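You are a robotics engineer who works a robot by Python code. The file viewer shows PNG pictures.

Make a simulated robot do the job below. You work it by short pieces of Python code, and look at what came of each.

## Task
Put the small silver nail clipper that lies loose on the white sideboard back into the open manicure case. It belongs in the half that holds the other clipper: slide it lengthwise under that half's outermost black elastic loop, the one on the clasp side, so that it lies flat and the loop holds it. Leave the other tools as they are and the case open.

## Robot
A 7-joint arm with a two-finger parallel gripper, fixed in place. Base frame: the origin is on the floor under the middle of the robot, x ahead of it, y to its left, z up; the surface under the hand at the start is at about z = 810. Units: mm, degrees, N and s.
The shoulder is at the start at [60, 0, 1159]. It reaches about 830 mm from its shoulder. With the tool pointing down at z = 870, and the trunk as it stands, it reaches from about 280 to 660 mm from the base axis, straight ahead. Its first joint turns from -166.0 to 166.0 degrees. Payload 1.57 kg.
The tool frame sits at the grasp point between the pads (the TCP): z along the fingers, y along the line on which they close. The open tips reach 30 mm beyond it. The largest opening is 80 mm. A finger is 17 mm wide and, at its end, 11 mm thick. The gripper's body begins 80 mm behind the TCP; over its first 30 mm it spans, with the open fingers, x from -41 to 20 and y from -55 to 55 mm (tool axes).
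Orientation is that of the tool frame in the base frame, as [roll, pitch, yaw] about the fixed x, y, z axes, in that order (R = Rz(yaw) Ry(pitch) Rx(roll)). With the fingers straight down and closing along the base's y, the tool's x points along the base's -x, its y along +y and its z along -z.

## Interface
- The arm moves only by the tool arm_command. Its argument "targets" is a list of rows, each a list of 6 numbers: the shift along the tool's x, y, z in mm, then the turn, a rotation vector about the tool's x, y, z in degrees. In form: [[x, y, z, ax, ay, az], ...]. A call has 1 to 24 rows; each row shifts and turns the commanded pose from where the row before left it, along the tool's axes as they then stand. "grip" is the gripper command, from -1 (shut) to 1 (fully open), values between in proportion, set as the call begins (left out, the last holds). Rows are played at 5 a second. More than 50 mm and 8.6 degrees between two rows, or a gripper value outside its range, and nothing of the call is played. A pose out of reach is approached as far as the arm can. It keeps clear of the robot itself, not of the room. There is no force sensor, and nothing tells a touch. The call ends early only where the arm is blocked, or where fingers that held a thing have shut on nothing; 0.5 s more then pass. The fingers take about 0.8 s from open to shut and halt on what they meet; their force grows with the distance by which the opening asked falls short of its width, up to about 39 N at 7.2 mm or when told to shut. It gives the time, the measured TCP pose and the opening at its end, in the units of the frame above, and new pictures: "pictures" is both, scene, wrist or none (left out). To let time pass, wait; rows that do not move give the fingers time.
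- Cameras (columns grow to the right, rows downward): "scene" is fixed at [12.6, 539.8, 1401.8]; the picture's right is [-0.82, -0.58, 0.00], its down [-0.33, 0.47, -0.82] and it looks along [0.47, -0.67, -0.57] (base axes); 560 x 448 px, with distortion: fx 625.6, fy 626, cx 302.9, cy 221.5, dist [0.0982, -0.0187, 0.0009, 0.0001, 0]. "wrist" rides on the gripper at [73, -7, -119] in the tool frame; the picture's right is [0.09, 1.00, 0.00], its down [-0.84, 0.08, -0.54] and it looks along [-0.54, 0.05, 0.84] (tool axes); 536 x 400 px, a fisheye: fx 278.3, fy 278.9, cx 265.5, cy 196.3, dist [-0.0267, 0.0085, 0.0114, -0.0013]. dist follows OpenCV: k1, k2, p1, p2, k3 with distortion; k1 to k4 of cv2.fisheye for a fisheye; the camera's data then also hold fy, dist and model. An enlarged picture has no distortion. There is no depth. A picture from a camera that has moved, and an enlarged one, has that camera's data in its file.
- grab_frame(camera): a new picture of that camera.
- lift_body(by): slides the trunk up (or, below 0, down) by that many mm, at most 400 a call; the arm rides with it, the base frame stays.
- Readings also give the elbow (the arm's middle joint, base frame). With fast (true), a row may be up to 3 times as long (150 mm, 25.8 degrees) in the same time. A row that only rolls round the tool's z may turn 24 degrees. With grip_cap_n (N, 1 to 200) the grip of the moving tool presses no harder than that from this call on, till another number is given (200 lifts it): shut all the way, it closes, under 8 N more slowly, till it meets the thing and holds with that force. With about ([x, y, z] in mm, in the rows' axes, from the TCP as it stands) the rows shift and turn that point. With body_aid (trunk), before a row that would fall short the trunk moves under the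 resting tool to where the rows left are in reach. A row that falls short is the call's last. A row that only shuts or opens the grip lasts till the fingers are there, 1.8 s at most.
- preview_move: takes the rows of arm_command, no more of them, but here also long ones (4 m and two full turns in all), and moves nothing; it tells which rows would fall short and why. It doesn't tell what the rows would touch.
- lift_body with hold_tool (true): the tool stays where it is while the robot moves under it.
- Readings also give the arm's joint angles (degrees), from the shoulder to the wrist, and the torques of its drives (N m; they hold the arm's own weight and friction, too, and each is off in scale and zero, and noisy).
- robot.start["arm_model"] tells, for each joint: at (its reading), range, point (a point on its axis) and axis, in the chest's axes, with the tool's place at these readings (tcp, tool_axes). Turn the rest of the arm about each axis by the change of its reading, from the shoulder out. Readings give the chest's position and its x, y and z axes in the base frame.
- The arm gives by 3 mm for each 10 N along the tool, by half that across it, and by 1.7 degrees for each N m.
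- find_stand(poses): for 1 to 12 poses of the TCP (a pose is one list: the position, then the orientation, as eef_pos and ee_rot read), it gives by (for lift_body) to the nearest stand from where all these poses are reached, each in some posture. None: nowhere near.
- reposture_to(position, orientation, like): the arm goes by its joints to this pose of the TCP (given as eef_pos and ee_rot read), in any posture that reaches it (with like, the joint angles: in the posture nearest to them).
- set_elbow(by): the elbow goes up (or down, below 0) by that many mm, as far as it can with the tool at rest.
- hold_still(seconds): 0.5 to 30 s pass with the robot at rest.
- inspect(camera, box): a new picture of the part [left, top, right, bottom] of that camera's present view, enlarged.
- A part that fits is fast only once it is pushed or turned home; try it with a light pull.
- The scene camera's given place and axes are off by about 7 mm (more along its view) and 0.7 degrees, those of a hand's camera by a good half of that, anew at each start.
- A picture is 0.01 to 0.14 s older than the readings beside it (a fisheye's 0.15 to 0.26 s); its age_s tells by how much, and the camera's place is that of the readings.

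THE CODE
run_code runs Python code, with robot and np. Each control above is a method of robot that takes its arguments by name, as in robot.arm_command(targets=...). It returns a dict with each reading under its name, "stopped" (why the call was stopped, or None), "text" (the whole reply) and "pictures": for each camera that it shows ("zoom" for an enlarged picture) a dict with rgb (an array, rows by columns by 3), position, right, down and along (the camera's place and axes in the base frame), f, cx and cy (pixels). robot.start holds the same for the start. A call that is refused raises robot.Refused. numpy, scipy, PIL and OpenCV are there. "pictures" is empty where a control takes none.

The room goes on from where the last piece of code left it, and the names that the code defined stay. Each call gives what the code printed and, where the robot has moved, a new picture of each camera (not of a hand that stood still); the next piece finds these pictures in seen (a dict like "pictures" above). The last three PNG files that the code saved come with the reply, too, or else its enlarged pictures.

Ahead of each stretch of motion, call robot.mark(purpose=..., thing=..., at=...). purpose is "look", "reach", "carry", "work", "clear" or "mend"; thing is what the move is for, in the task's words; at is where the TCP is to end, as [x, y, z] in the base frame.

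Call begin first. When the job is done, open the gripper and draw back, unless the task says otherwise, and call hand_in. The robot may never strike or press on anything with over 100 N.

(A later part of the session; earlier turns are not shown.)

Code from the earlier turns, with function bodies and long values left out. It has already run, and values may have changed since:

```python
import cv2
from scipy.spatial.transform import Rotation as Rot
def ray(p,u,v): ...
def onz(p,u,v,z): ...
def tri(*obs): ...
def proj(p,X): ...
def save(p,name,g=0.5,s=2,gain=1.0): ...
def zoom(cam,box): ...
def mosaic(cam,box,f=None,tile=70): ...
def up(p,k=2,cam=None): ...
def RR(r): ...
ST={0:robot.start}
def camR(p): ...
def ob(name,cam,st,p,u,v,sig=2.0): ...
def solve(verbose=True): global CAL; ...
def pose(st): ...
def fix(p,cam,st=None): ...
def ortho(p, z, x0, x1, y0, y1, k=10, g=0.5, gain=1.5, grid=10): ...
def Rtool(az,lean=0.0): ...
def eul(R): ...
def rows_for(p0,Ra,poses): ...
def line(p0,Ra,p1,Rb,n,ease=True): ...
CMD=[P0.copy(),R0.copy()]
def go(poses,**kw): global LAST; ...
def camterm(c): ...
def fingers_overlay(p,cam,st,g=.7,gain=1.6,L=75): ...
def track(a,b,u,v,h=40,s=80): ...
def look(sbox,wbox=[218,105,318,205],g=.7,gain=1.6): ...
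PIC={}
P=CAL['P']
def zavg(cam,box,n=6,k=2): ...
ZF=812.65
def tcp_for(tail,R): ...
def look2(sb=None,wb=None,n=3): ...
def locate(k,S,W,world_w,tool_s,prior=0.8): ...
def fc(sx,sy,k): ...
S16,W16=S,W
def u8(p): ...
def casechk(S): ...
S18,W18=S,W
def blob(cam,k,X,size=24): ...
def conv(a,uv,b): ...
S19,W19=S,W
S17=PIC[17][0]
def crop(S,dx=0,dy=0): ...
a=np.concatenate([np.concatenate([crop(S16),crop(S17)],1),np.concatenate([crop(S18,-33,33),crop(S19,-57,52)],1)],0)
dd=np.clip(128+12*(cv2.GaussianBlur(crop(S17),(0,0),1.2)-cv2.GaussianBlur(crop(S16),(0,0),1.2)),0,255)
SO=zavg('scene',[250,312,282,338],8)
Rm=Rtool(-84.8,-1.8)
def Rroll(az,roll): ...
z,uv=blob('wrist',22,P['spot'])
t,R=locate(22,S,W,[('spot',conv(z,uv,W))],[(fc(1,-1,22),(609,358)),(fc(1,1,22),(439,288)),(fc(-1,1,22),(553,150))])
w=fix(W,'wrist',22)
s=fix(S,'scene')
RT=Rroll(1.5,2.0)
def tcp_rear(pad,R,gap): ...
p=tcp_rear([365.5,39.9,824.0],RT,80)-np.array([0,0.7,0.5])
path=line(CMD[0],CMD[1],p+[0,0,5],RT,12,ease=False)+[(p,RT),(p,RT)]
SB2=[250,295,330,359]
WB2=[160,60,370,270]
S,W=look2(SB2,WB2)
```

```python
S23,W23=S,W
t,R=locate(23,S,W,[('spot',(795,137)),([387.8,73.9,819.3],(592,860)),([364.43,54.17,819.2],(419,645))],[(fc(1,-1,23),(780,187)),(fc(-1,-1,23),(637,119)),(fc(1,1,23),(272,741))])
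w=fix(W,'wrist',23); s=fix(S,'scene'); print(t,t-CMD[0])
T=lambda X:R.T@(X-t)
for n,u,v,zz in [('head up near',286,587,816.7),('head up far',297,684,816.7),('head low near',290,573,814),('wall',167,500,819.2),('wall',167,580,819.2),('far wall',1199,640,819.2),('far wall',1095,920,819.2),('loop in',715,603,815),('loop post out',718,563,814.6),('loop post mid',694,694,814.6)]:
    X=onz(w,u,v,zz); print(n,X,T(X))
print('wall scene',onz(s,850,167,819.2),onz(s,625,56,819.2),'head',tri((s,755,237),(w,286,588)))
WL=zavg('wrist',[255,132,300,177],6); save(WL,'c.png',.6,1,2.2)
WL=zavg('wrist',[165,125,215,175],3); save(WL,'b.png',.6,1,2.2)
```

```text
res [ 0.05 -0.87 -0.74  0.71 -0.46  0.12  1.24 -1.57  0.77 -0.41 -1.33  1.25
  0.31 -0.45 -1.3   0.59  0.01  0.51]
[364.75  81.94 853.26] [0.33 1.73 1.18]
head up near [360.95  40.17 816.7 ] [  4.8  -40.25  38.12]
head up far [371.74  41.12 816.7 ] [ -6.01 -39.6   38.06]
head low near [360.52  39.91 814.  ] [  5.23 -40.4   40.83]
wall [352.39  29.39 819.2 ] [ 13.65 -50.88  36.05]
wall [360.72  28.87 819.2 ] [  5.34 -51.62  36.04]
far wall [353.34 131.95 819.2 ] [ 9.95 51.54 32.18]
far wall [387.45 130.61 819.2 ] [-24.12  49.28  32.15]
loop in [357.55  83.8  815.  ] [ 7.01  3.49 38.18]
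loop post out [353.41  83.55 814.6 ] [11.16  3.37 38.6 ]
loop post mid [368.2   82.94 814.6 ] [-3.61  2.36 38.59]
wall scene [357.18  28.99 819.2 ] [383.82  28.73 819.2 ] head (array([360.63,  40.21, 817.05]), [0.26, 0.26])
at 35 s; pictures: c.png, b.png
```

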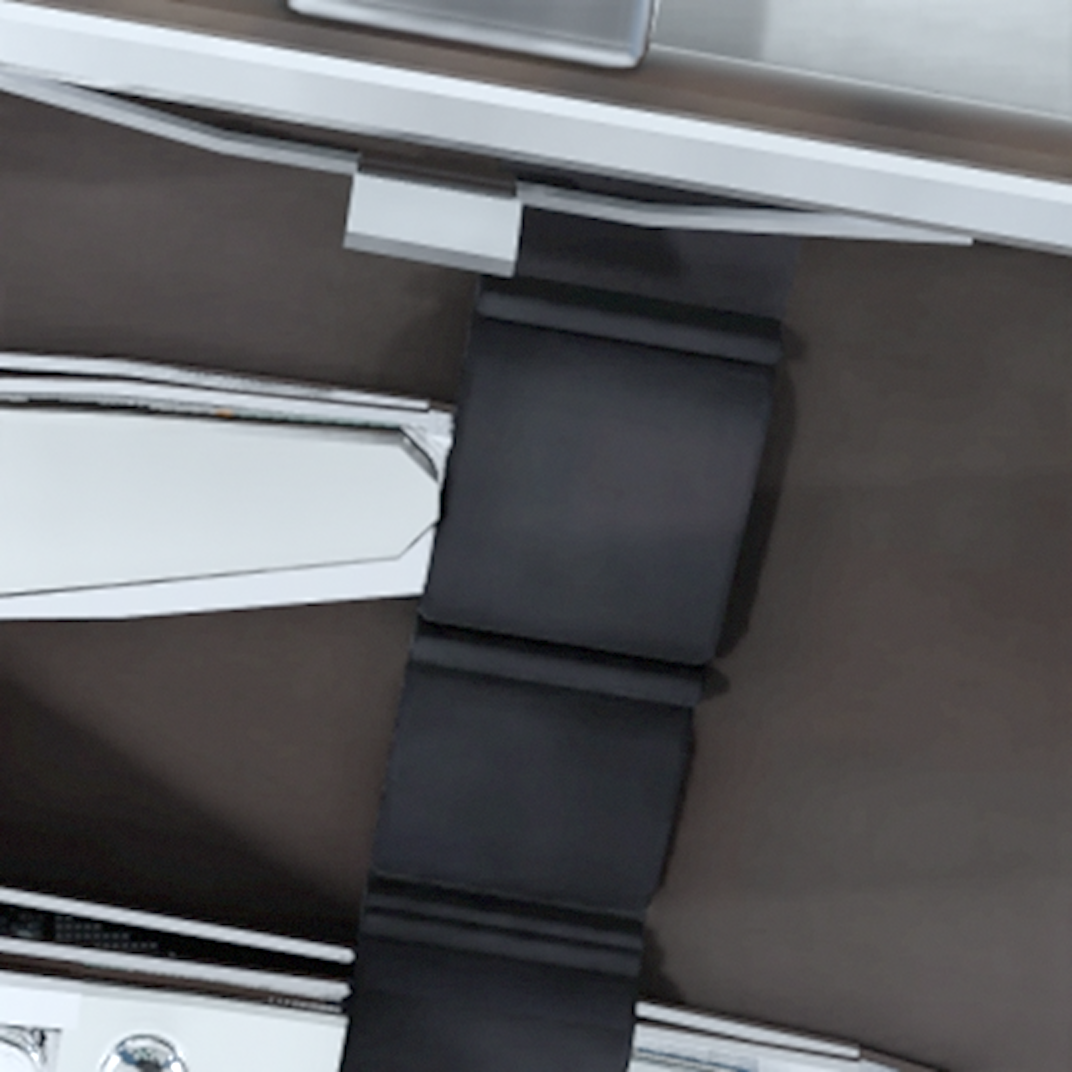

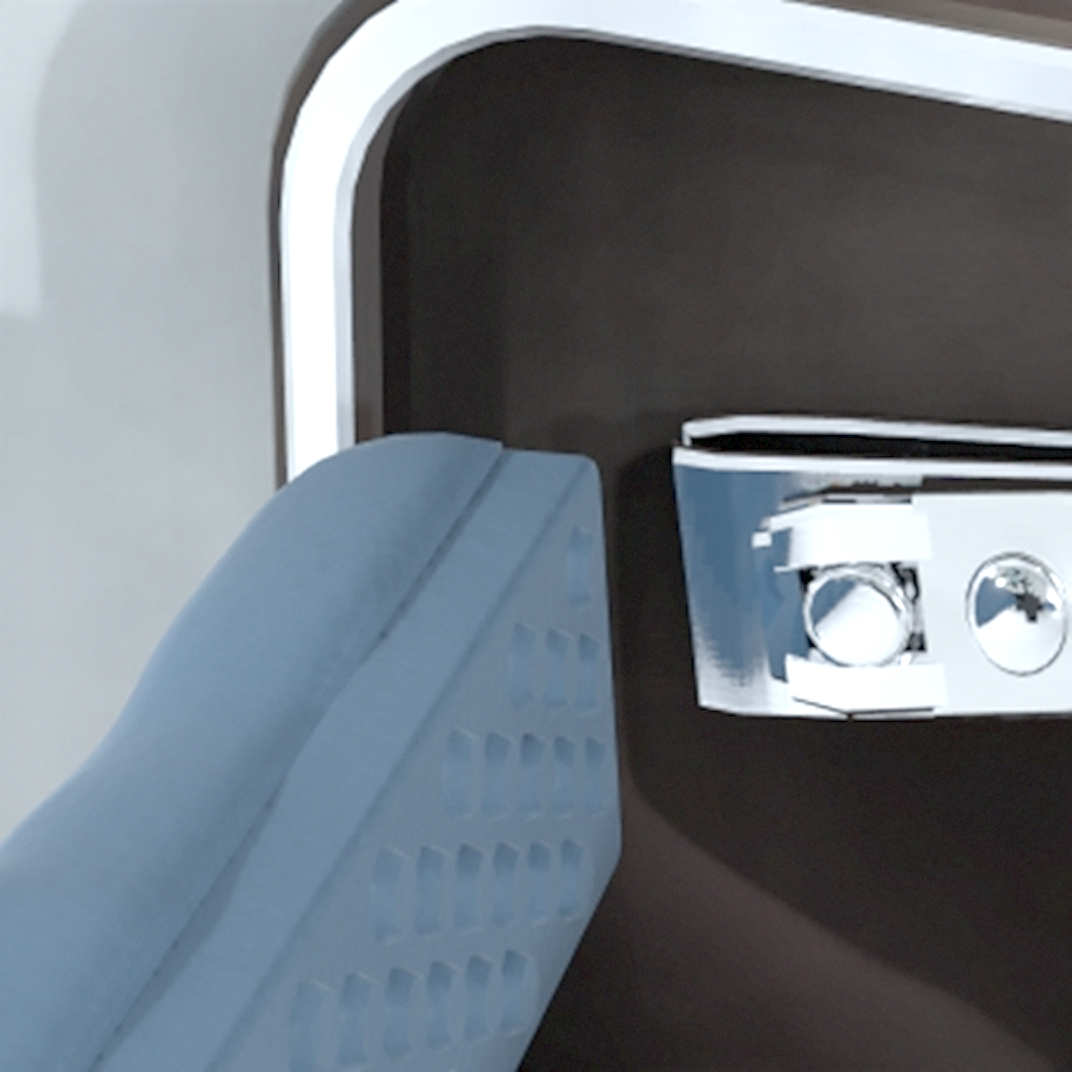

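```python
OFF=np.array([0.2,1.8,1.2]); RT=Rroll(1.5,1.3); G=76
pa=tcp_rear([368.5,41.2,817.9],RT,G)-OFF; print(pa)
r=go([(pa+[0,0,5],RT),(pa+[0,0,2],RT),(pa,RT),(pa,RT)],grip=G/40-1)
S,W=look2(SB2,WB2)
def tr(a,b,u,v,h=30,s=80): return track(u8(a),u8(b),u,v,h,s)
k=max(ST)
q=[tr(S23,S,780,187,25),tr(S23,S,637,119,25),tr(S23,S,272,741,30)]; qw=[tr(W23,W,795,137,40),tr(W23,W,592,860,30),tr(W23,W,419,645,30)]
print(q,qw,'case',tr(S23,S,675,590,50),'clip',tr(S23,S,633,289,30))
```

```text
[367.29  78.06 845.83]
station 24 stopped None
time: 35.5
eef_pos: [368.2, 79.1, 847.3]
ee_rot: [-179.0, 0.0, -178.5]
finger_gap: 76.1
joint angles: [49.1, 79.6, -101.9, 125.2, 74.3, -87.6, 76.2]
joint torques: [-0.65, 9.74, 6.15, 0.34, -0.2, 0.04, 0.04]
elbow: [274.9, -205.5, 1097.1]
joints allow a turn about the tool's z of: [100.0, -250.0]
trunk travel left (down, up): [-534.0, 456.0]
chest position: [-0.3, -0.9, 1158.7]
chest axes: [[1.0, 0.0, 0.0], [0.0, 1.0, 0.0], [0.0, 0.0, 1.0]]
cmd [367.29  78.06 845.83] err [0.91 1.04 1.47] [0.3  0.01 0.  ]
station 24
[(775, 211, 0.68), (615, 160, 0.98), (277, 738, 0.99)] [(826, 110, 1.0), (612, 869, 0.9), (432, 646, 0.89)] case (675, 590, 0.98) clip (633, 288, 0.89)
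at 36 s; pictures: scene, wrist, a.png, b.png
```

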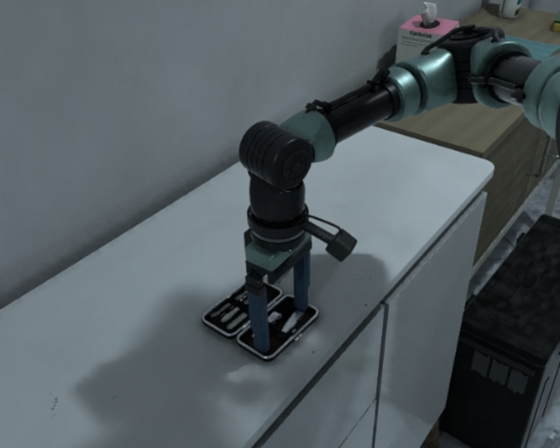

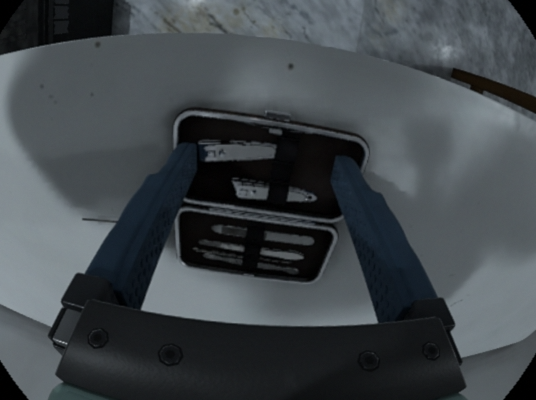

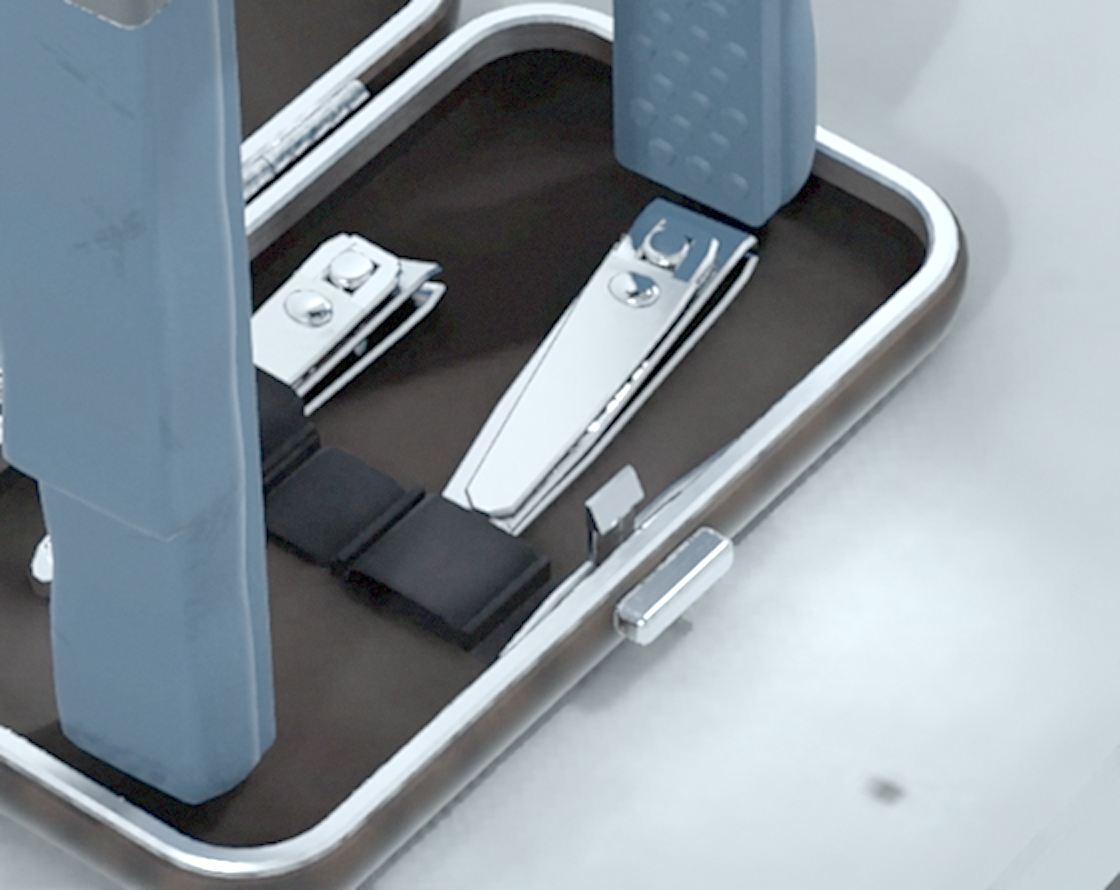

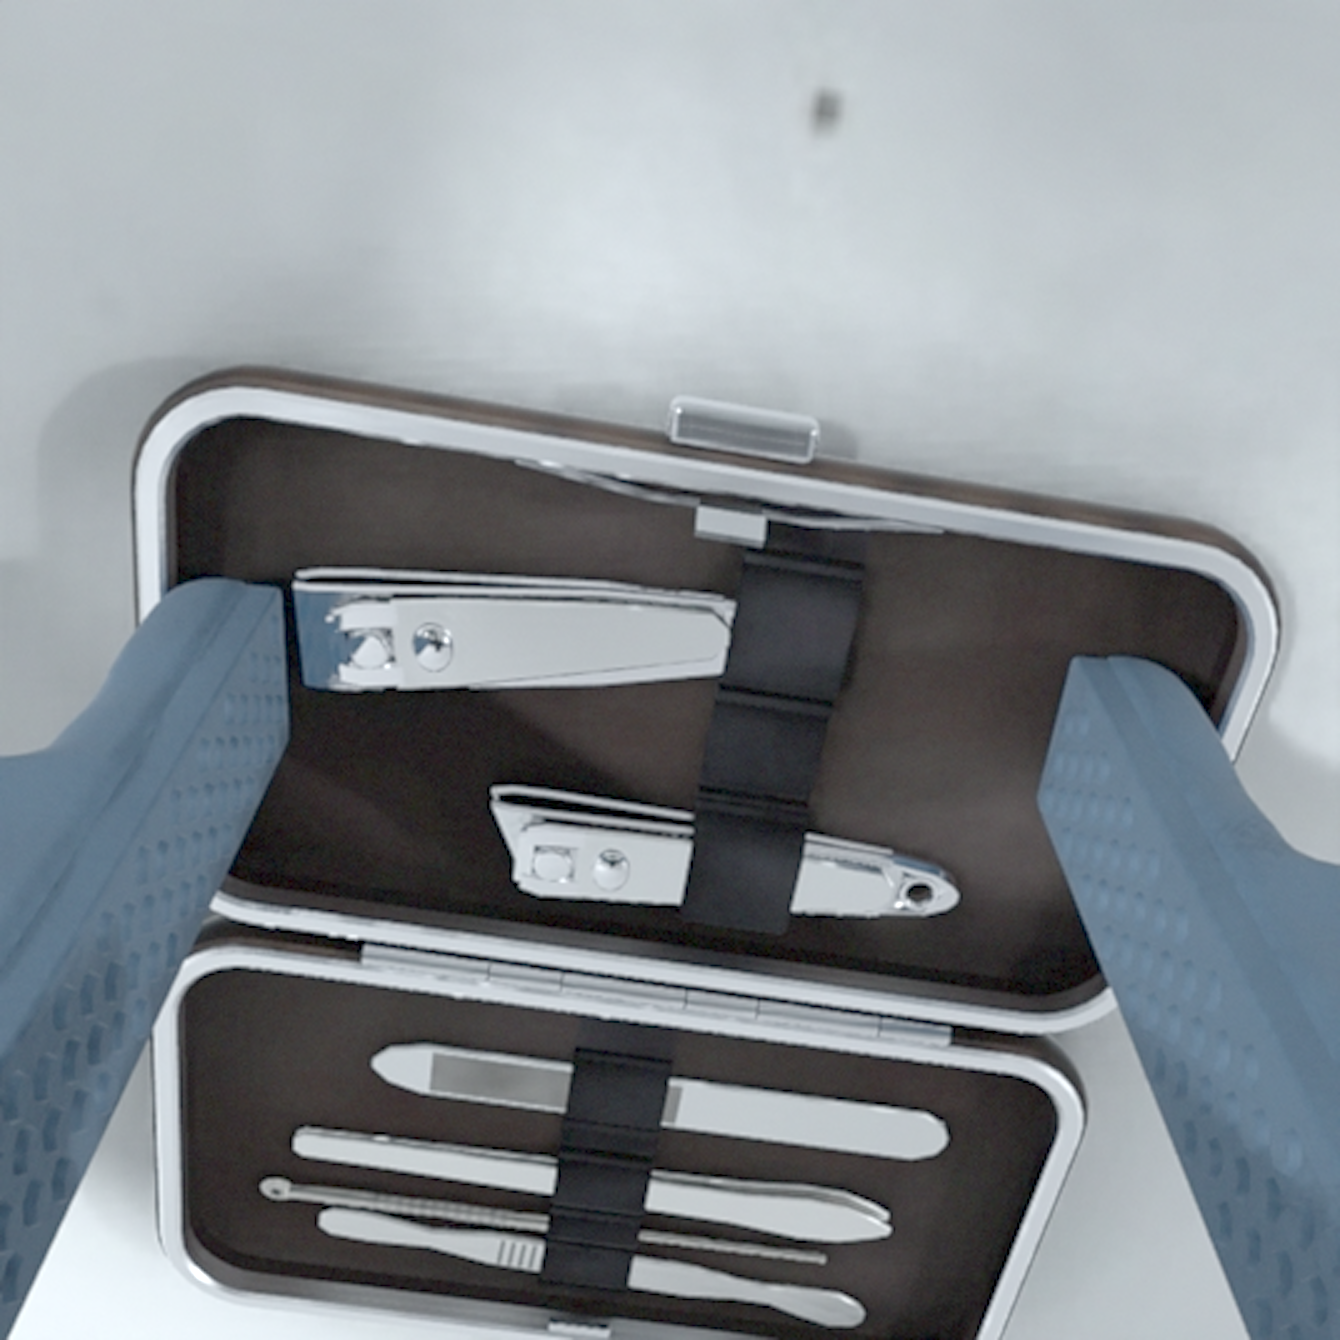

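```python
S24,W24=S,W
t,R=locate(24,S,W,[('spot',(826,110)),([387.8,73.9,819.3],(612,869)),([364.43,54.17,819.2],(432,646))],[(fc(1,-1,24),(760,228)),(fc(-1,-1,24),(615,160)),(fc(1,1,24),(277,738))])
w=fix(W,'wrist',24); print(t,t-CMD[0],'rear',t+R@[0,-38,30],'front',t+R@[0,44,30])
for n,u,v,zz in [('head up near',291,588,816.9),('head up far',303,688,816.9),('wall',166,500,819.2),('wall',163,590,819.2),('far wall',1248,640,819.2)]:
    X=onz(w,u,v,zz); print(n,X,R.T@(X-t))
```

```text
res [ 0.66 -0.5  -0.64  1.07 -0.36  0.88 -0.22 -1.58  0.92 -0.63 -1.26  1.3
 -0.72 -0.23 -0.25  0.67  0.06  0.1 ]
[367.62  78.92 847.1 ] [0.33 0.86 1.27] rear [368.63  40.44 817.73] front [366.48 122.4  816.38]
head up near [360.81  40.15 816.9 ] [  7.83 -38.06  30.83]
head up far [371.42  41.15 816.9 ] [ -2.8  -37.35  30.82]
wall [352.56  29.35 819.2 ] [ 16.36 -48.69  28.71]
wall [361.54  28.49 819.2 ] [  7.41 -49.78  28.73]
far wall [353.74 132.24 819.2 ] [12.47 54.12 27.01]
at 36 s; pictures: none, as the robot has not moved
```

```python
RT=Rroll(1.5,1.6); p=CMD[0].copy()
robot.mark(purpose='work',thing='small silver nail clipper under the outermost elastic loop',at=[363,89,842])
r=go([(p+[0,-0.2,-2],RT),(p+[0,-0.2,-4],RT),(p+[0,-0.2,-5.6],RT)])
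Sx=zavg('scene',SB2,1); print('case',tr(S23,Sx,675,590,50),'clip',tr(S23,Sx,633,289,30))
p=CMD[0].copy(); G=72
r=go([(p+[0,1.2,0],RT),(p+[0,2,0],RT),(p+[0,2,0],RT)],grip=G/40-1,grip_cap_n=6)
S,W=look2(SB2,WB2); print('case',tr(S23,S,675,590,50),'clip',tr(S23,S,633,289,30))
WL=zavg('wrist',[255,132,300,177],6); save(WL,'c.png',.6,1,2.2)
```

```text
station 25 stopped None
time: 36.3
eef_pos: [367.6, 78.4, 845.0]
ee_rot: [-178.5, 0.0, -178.5]
finger_gap: 76.1
joint angles: [48.7, 79.3, -102.4, 124.8, 73.8, -87.6, 76.3]
joint torques: [-0.68, 8.31, 3.25, 0.19, -0.22, -0.14, 0.0]
elbow: [275.9, -201.9, 1098.9]
joints allow a turn about the tool's z of: [110.0, -250.0]
trunk travel left (down, up): [-534.0, 456.0]
chest position: [-0.6, 0.1, 1158.5]
chest axes: [[1.0, 0.0, 0.0004], [0.0, 1.0, 0.0001], [-0.0004, -0.0001, 1.0]]
cmd [367.29  77.86 840.23] err [0.31 0.54 4.77] [0.1 0.  0. ]
case (676, 590, 0.98) clip (633, 289, 0.91)
station 26 stopped None
time: 37.0
eef_pos: [367.6, 79.8, 843.8]
ee_rot: [-178.8, -0.1, -178.5]
finger_gap: 72.8
joint angles: [48.6, 79.1, -102.2, 124.6, 74.0, -87.5, 76.1]
joint torques: [-1.86, 7.71, 4.25, -0.02, -0.16, 0.29, 0.07]
elbow: [273.5, -200.5, 1094.9]
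joints allow a turn about the tool's z of: [110.0, -250.0]
trunk travel left (down, up): [-534.0, 456.0]
chest position: [-0.7, -0.1, 1158.4]
chest axes: [[1.0, 0.0, 0.0005], [0.0, 1.0, 0.0003], [-0.0005, -0.0003, 1.0]]
cmd [367.29  79.86 840.23] err [ 0.31 -0.06  3.57] [ 0.4   0.11 -0.  ]
station 26
case (677, 588, 0.98) clip (619, 305, 0.71)
at 37 s; pictures: scene, wrist, a.png, b.png, c.png
```

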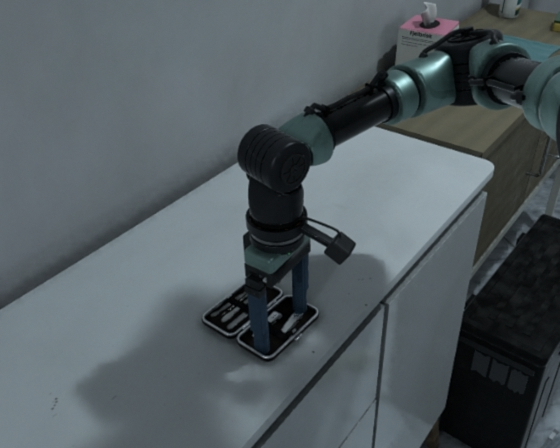

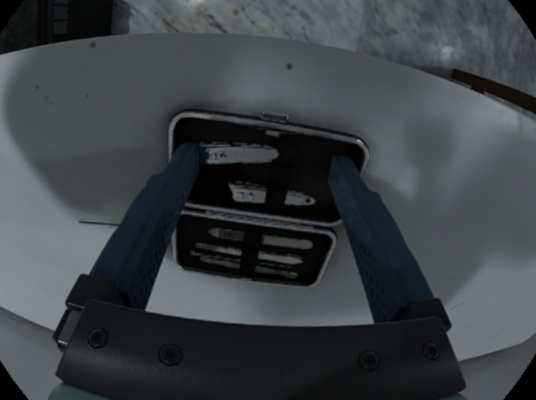

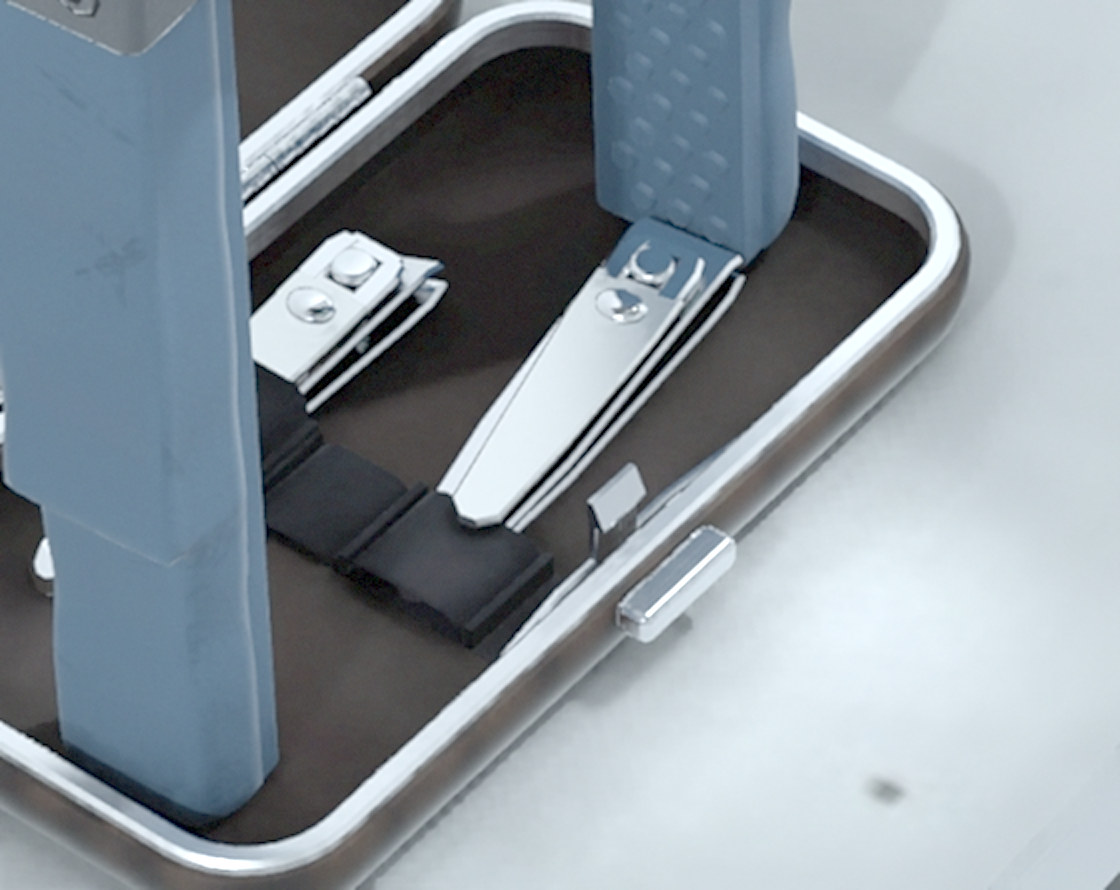

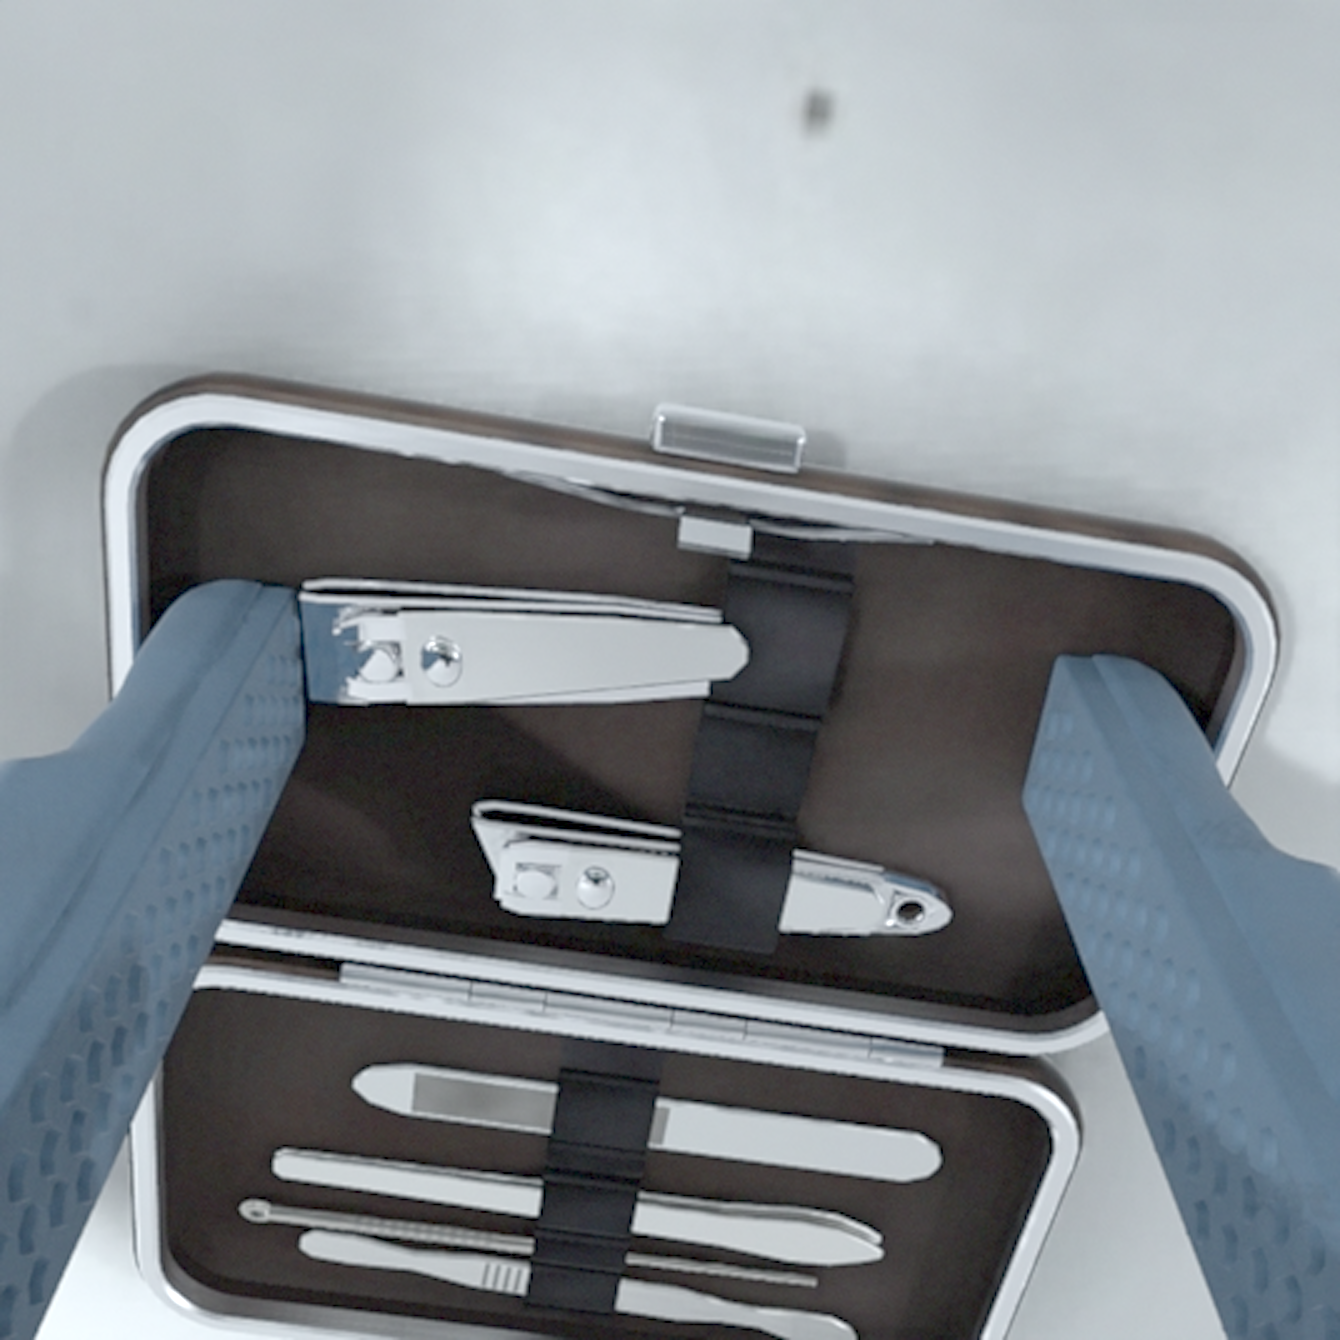

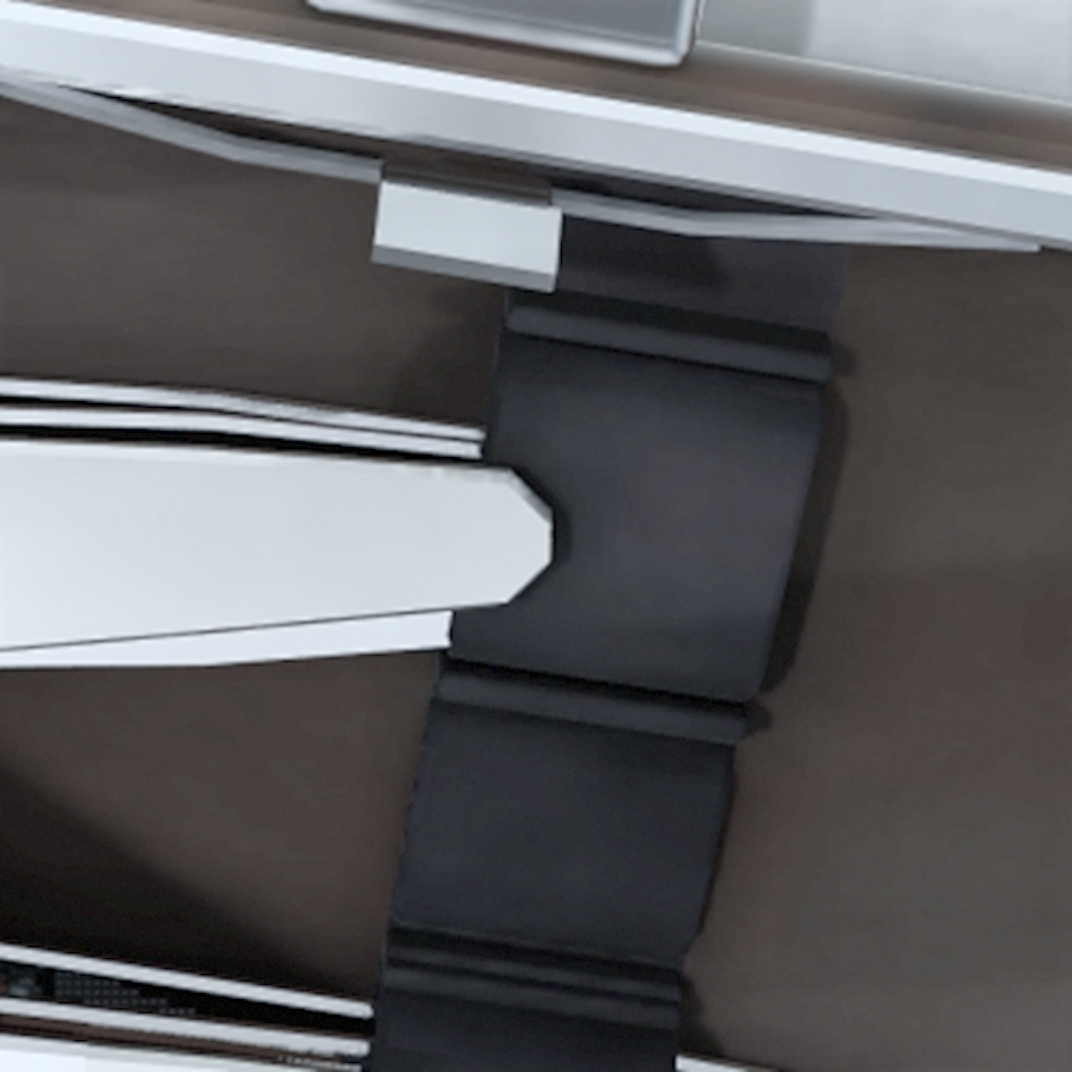

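```python
S26,W26,WL26=S,W,WL
t,R=locate(26,S,W,[('spot',(818,110))],[(fc(1,-1,26),(745,265)),(fc(-1,-1,26),(598,204)),(fc(1,1,26),(280,763))])
print(t,t-CMD[0],'rear',t+R@[0,-36.4,30],'front',t+R@[0,42,30])
s=fix(S,'scene'); w=fix(W,'wrist',26)
print('lever tip',tri((s,474,523),(w,749,654)),'dim',tri((s,620,305),(w,441,661)),'bdim',tri((s,310,304),(w,596,886)),'head',tri((s,742,257),(w,299,600)))
s=fix(S24,'scene'); w=fix(W24,'wrist',24)
print('before: lever tip',tri((s,484,511),(w,731,634)),'dim',tri((s,633,289),(w,432,646)),'bdim',tri((s,308,308),(w,612,869)))
SL=zavg('scene',[270,322,298,344],8); save(SL,'a.png',.55,1,2.2)
SL2=zavg('scene',[280,306,312,332],4); save(SL2,'b.png',.7,1,1.5)
WL2=zavg('wrist',[195,115,290,190],3); save(WL2,'c.png',.7,1.25,1.5)
```

```text
res [ 0.24  0.33 -0.98  0.92  1.25 -1.69 -0.47  0.64  0.16  0.35 -0.24  0.29
  0.15  0.13]
[367.73  80.08 843.61] [0.44 0.22 3.38] rear [368.65  43.08 814.36] front [366.58 121.44 812.75]
lever tip (array([360.07,  85.8 , 817.19]), [0.44, 0.44]) dim (array([364.2 ,  56.67, 818.97]), [0.02, 0.02]) bdim (array([387.63,  73.65, 819.31]), [0.11, 0.11]) head (array([360.49,  42.57, 816.38]), [0.28, 0.28])
before: lever tip (array([360.56,  83.15, 815.98]), [0.09, 0.09]) dim (array([364.35,  54.25, 818.98]), [0.1, 0.1]) bdim (array([387.56,  74.07, 819.18]), [0.09, 0.09])
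at 37 s; pictures: a.png, b.png, c.png
```

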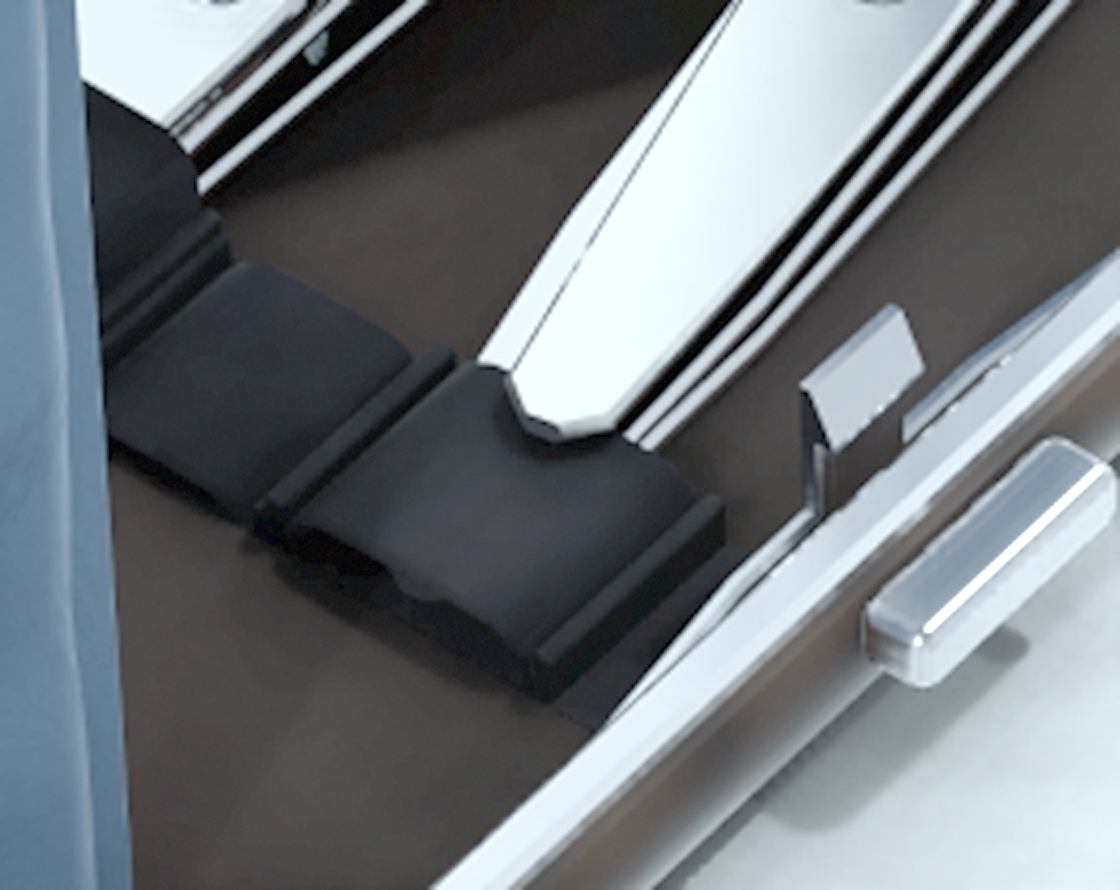

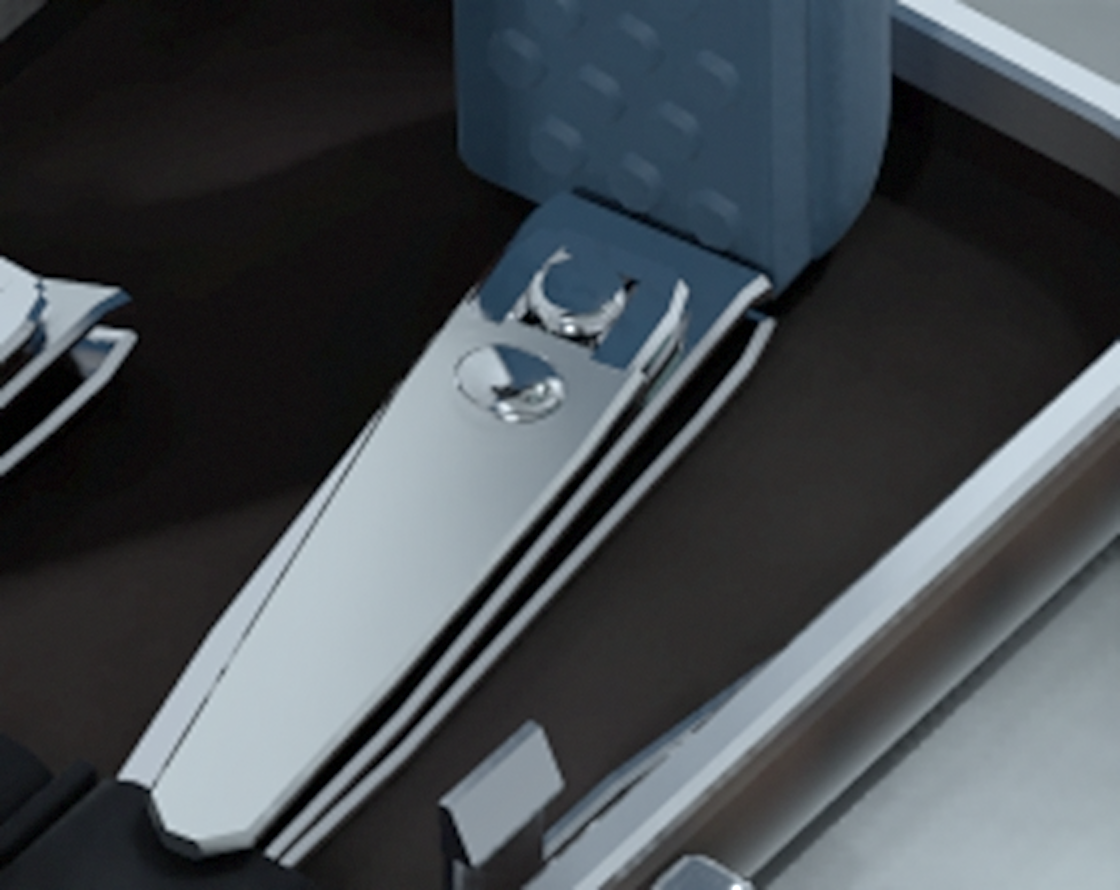

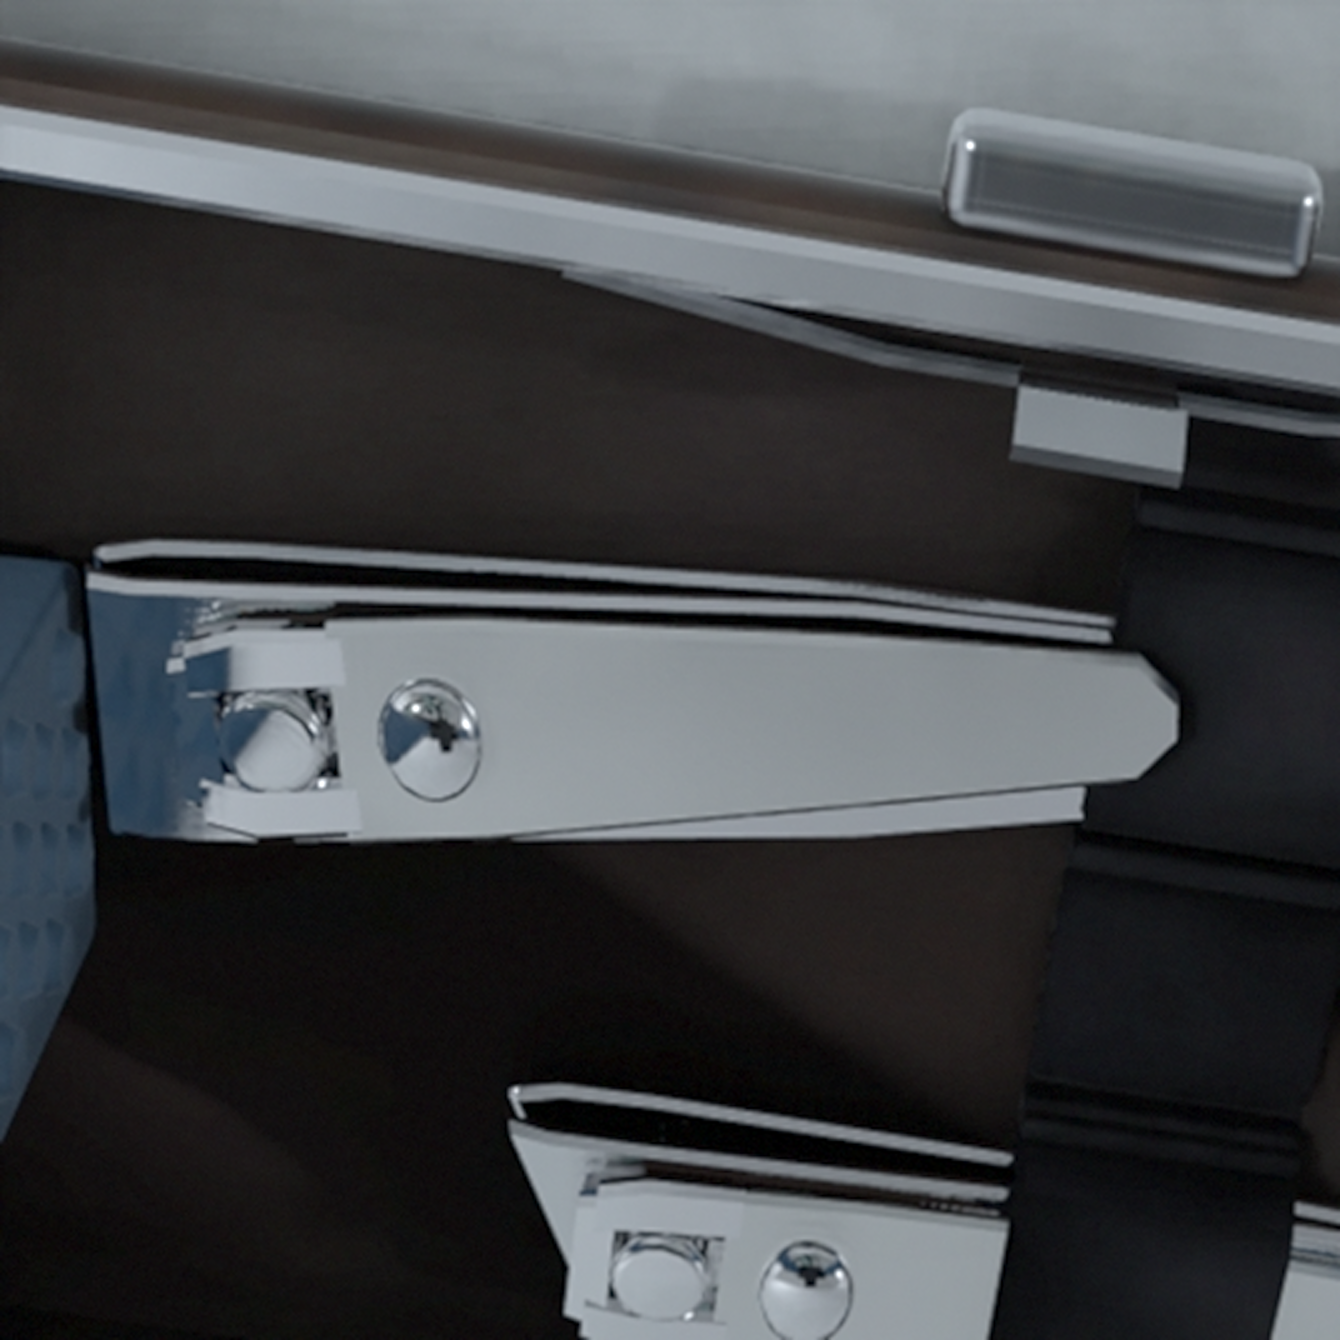

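```python
w=fix(WL2,'wrist',26)
hA=onz(w,87/1.25,572/1.25,816.7); hB=onz(w,110/1.25,833/1.25,816.7); lt=onz(w,1179/1.25,717/1.25,817.3); hd=(hA+hB)/2
dv=(lt-hd)[:2]; azc=np.degrees(np.arctan2(dv[1],dv[0])); print(hA,hB,lt,azc,np.linalg.norm(dv)); dv=dv/np.linalg.norm(dv)
def Rfull(az,pitch,roll):
    """az of the tail; pitch>0 tail down; roll>0: the tool's top leans to the tail's right (+x)"""
    return Rot.from_euler('ZYX',[az,pitch,roll],degrees=True).as_matrix()@np.diag([1.,-1,-1])
print(np.abs(Rfull(95,2,0)-Rtool(-85,-2)).max(), Rfull(95,0,20)[:,2])
Rg=Rfull(azc+0.2,0,0); g=np.r_[hd[:2]+7*dv,ZF+30.1]; pg=g-np.array([-0.3,0.9,0.6]); print(pg)
p=CMD[0].copy()
test=[(p+[0,-1,22],CMD[1]),(pg+[0,0,18],Rg),(pg,Rg)]
for ro,pi in ((15,7),(25,11),(33,14)):
    Rr=Rfull(azc,pi,ro); test.append((np.array([361,86,814])-Rr@[39.7,0,30],Rr))
print(robot.preview_move(targets=rows_for(CMD[0],CMD[1],test))['text'])
test=test[:3]
for ro,pi in ((-15,7),(-25,11),(-33,14)):
    Rr=Rfull(azc,pi,ro); test.append((np.array([361,86,814])-Rr@[39.7,0,30],Rr))
print(robot.preview_move(targets=rows_for(CMD[0],CMD[1],test))['text'])
```

```text
[359.93  42.85 816.7 ] [371.1  43.6 816.7] [360.36  85.68 817.3 ] 96.92622794829356 42.76666092241747
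2.220446049250313e-16 [-0.34 -0.03 -0.94]
[364.97  49.28 842.15]
every row is in reach
would fall short: row 6 (row 6: joint 4 at its end (1 is at the shoulder); short by 3.0 mm and 5.0 degrees; the last pose is in reach with the trunk moved by 50.0 mm; with body_aid the robot looks for a place from which the rows are in reach)
at 37 s; pictures: scene, wrist
```

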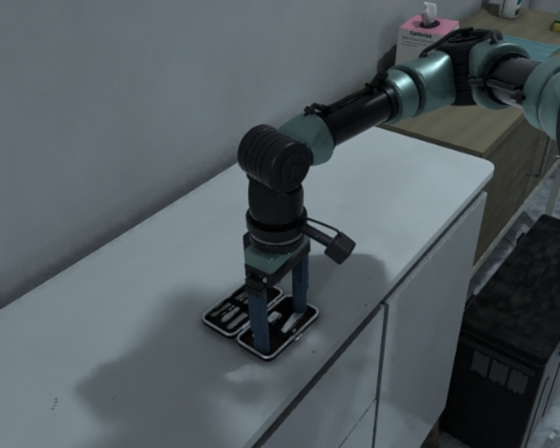

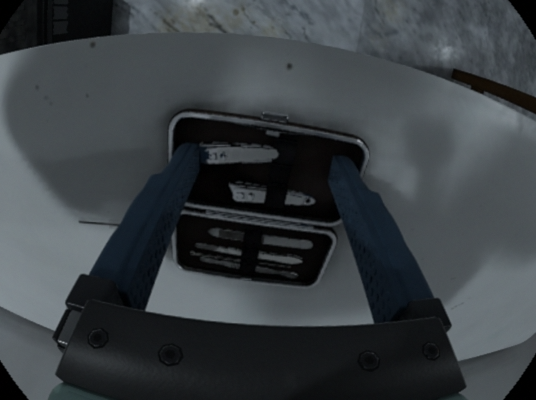

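```python
robot.mark(purpose='mend',thing='small silver nail clipper',at=[365,50,843])
p=CMD[0].copy()
r=go([(p+[0,-1.2,3.5],RT),(p+[0,-1.2,10],RT),(p+[0,-1.2,20],RT)],grip=76/40-1)
path=line(CMD[0],CMD[1],pg+[0,0,16],Rg,11,ease=False)+[(pg+[0,0,8],Rg),(pg+[0,0,2.5],Rg),(pg,Rg),(pg,Rg)]
r=go(path,grip=14.5/40-1,grip_cap_n=12)
S,W=look2(); casechk(S)
```

```text
station 27 stopped None
time: 38.0
eef_pos: [366.2, 79.2, 860.6]
ee_rot: [-178.3, 0.2, -178.6]
finger_gap: 75.7
joint angles: [48.5, 81.3, -100.1, 126.1, 76.6, -88.7, 77.2]
joint torques: [-1.24, 10.69, 6.82, 0.1, -0.07, -0.03, 0.07]
elbow: [275.4, -200.7, 1109.8]
joints allow a turn about the tool's z of: [100.0, -250.0]
trunk travel left (down, up): [-534.0, 456.0]
chest position: [0.4, -0.6, 1158.6]
chest axes: [[1.0, 0.0, 0.0001], [0.0, 1.0, 0.0], [-0.0001, 0.0, 1.0]]
cmd [367.29  78.66 860.23] err [-1.09  0.54  0.37] [-0.09 -0.2  -0.1 ]
station 28 stopped None
time: 41.4
eef_pos: [363.1, 50.0, 849.6]
ee_rot: [-179.1, 0.2, 97.0]
finger_gap: 30.2
joint angles: [57.1, 71.8, -98.4, 126.9, 71.4, -94.9, 153.6]
joint torques: [-0.93, 8.23, 1.63, -1.93, -2.2, 0.53, 0.07]
elbow: [237.0, -220.5, 1061.8]
joints allow a turn about the tool's z of: [30.0, -330.0]
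trunk travel left (down, up): [-534.0, 456.0]
chest position: [-1.7, 0.3, 1157.8]
chest axes: [[1.0, 0.0, 0.0015], [0.0, 1.0, 0.0001], [-0.0015, -0.0001, 1.0]]
cmd [364.97  49.28 842.15] err [-1.87  0.72  7.45] [-0.31  0.87 -0.13]
station 28
case (142, 362, 0.79) (628, 580, 0.51) (210, 90, 0.66)
at 42 s; pictures: scene, wrist, a.png, b.png
```

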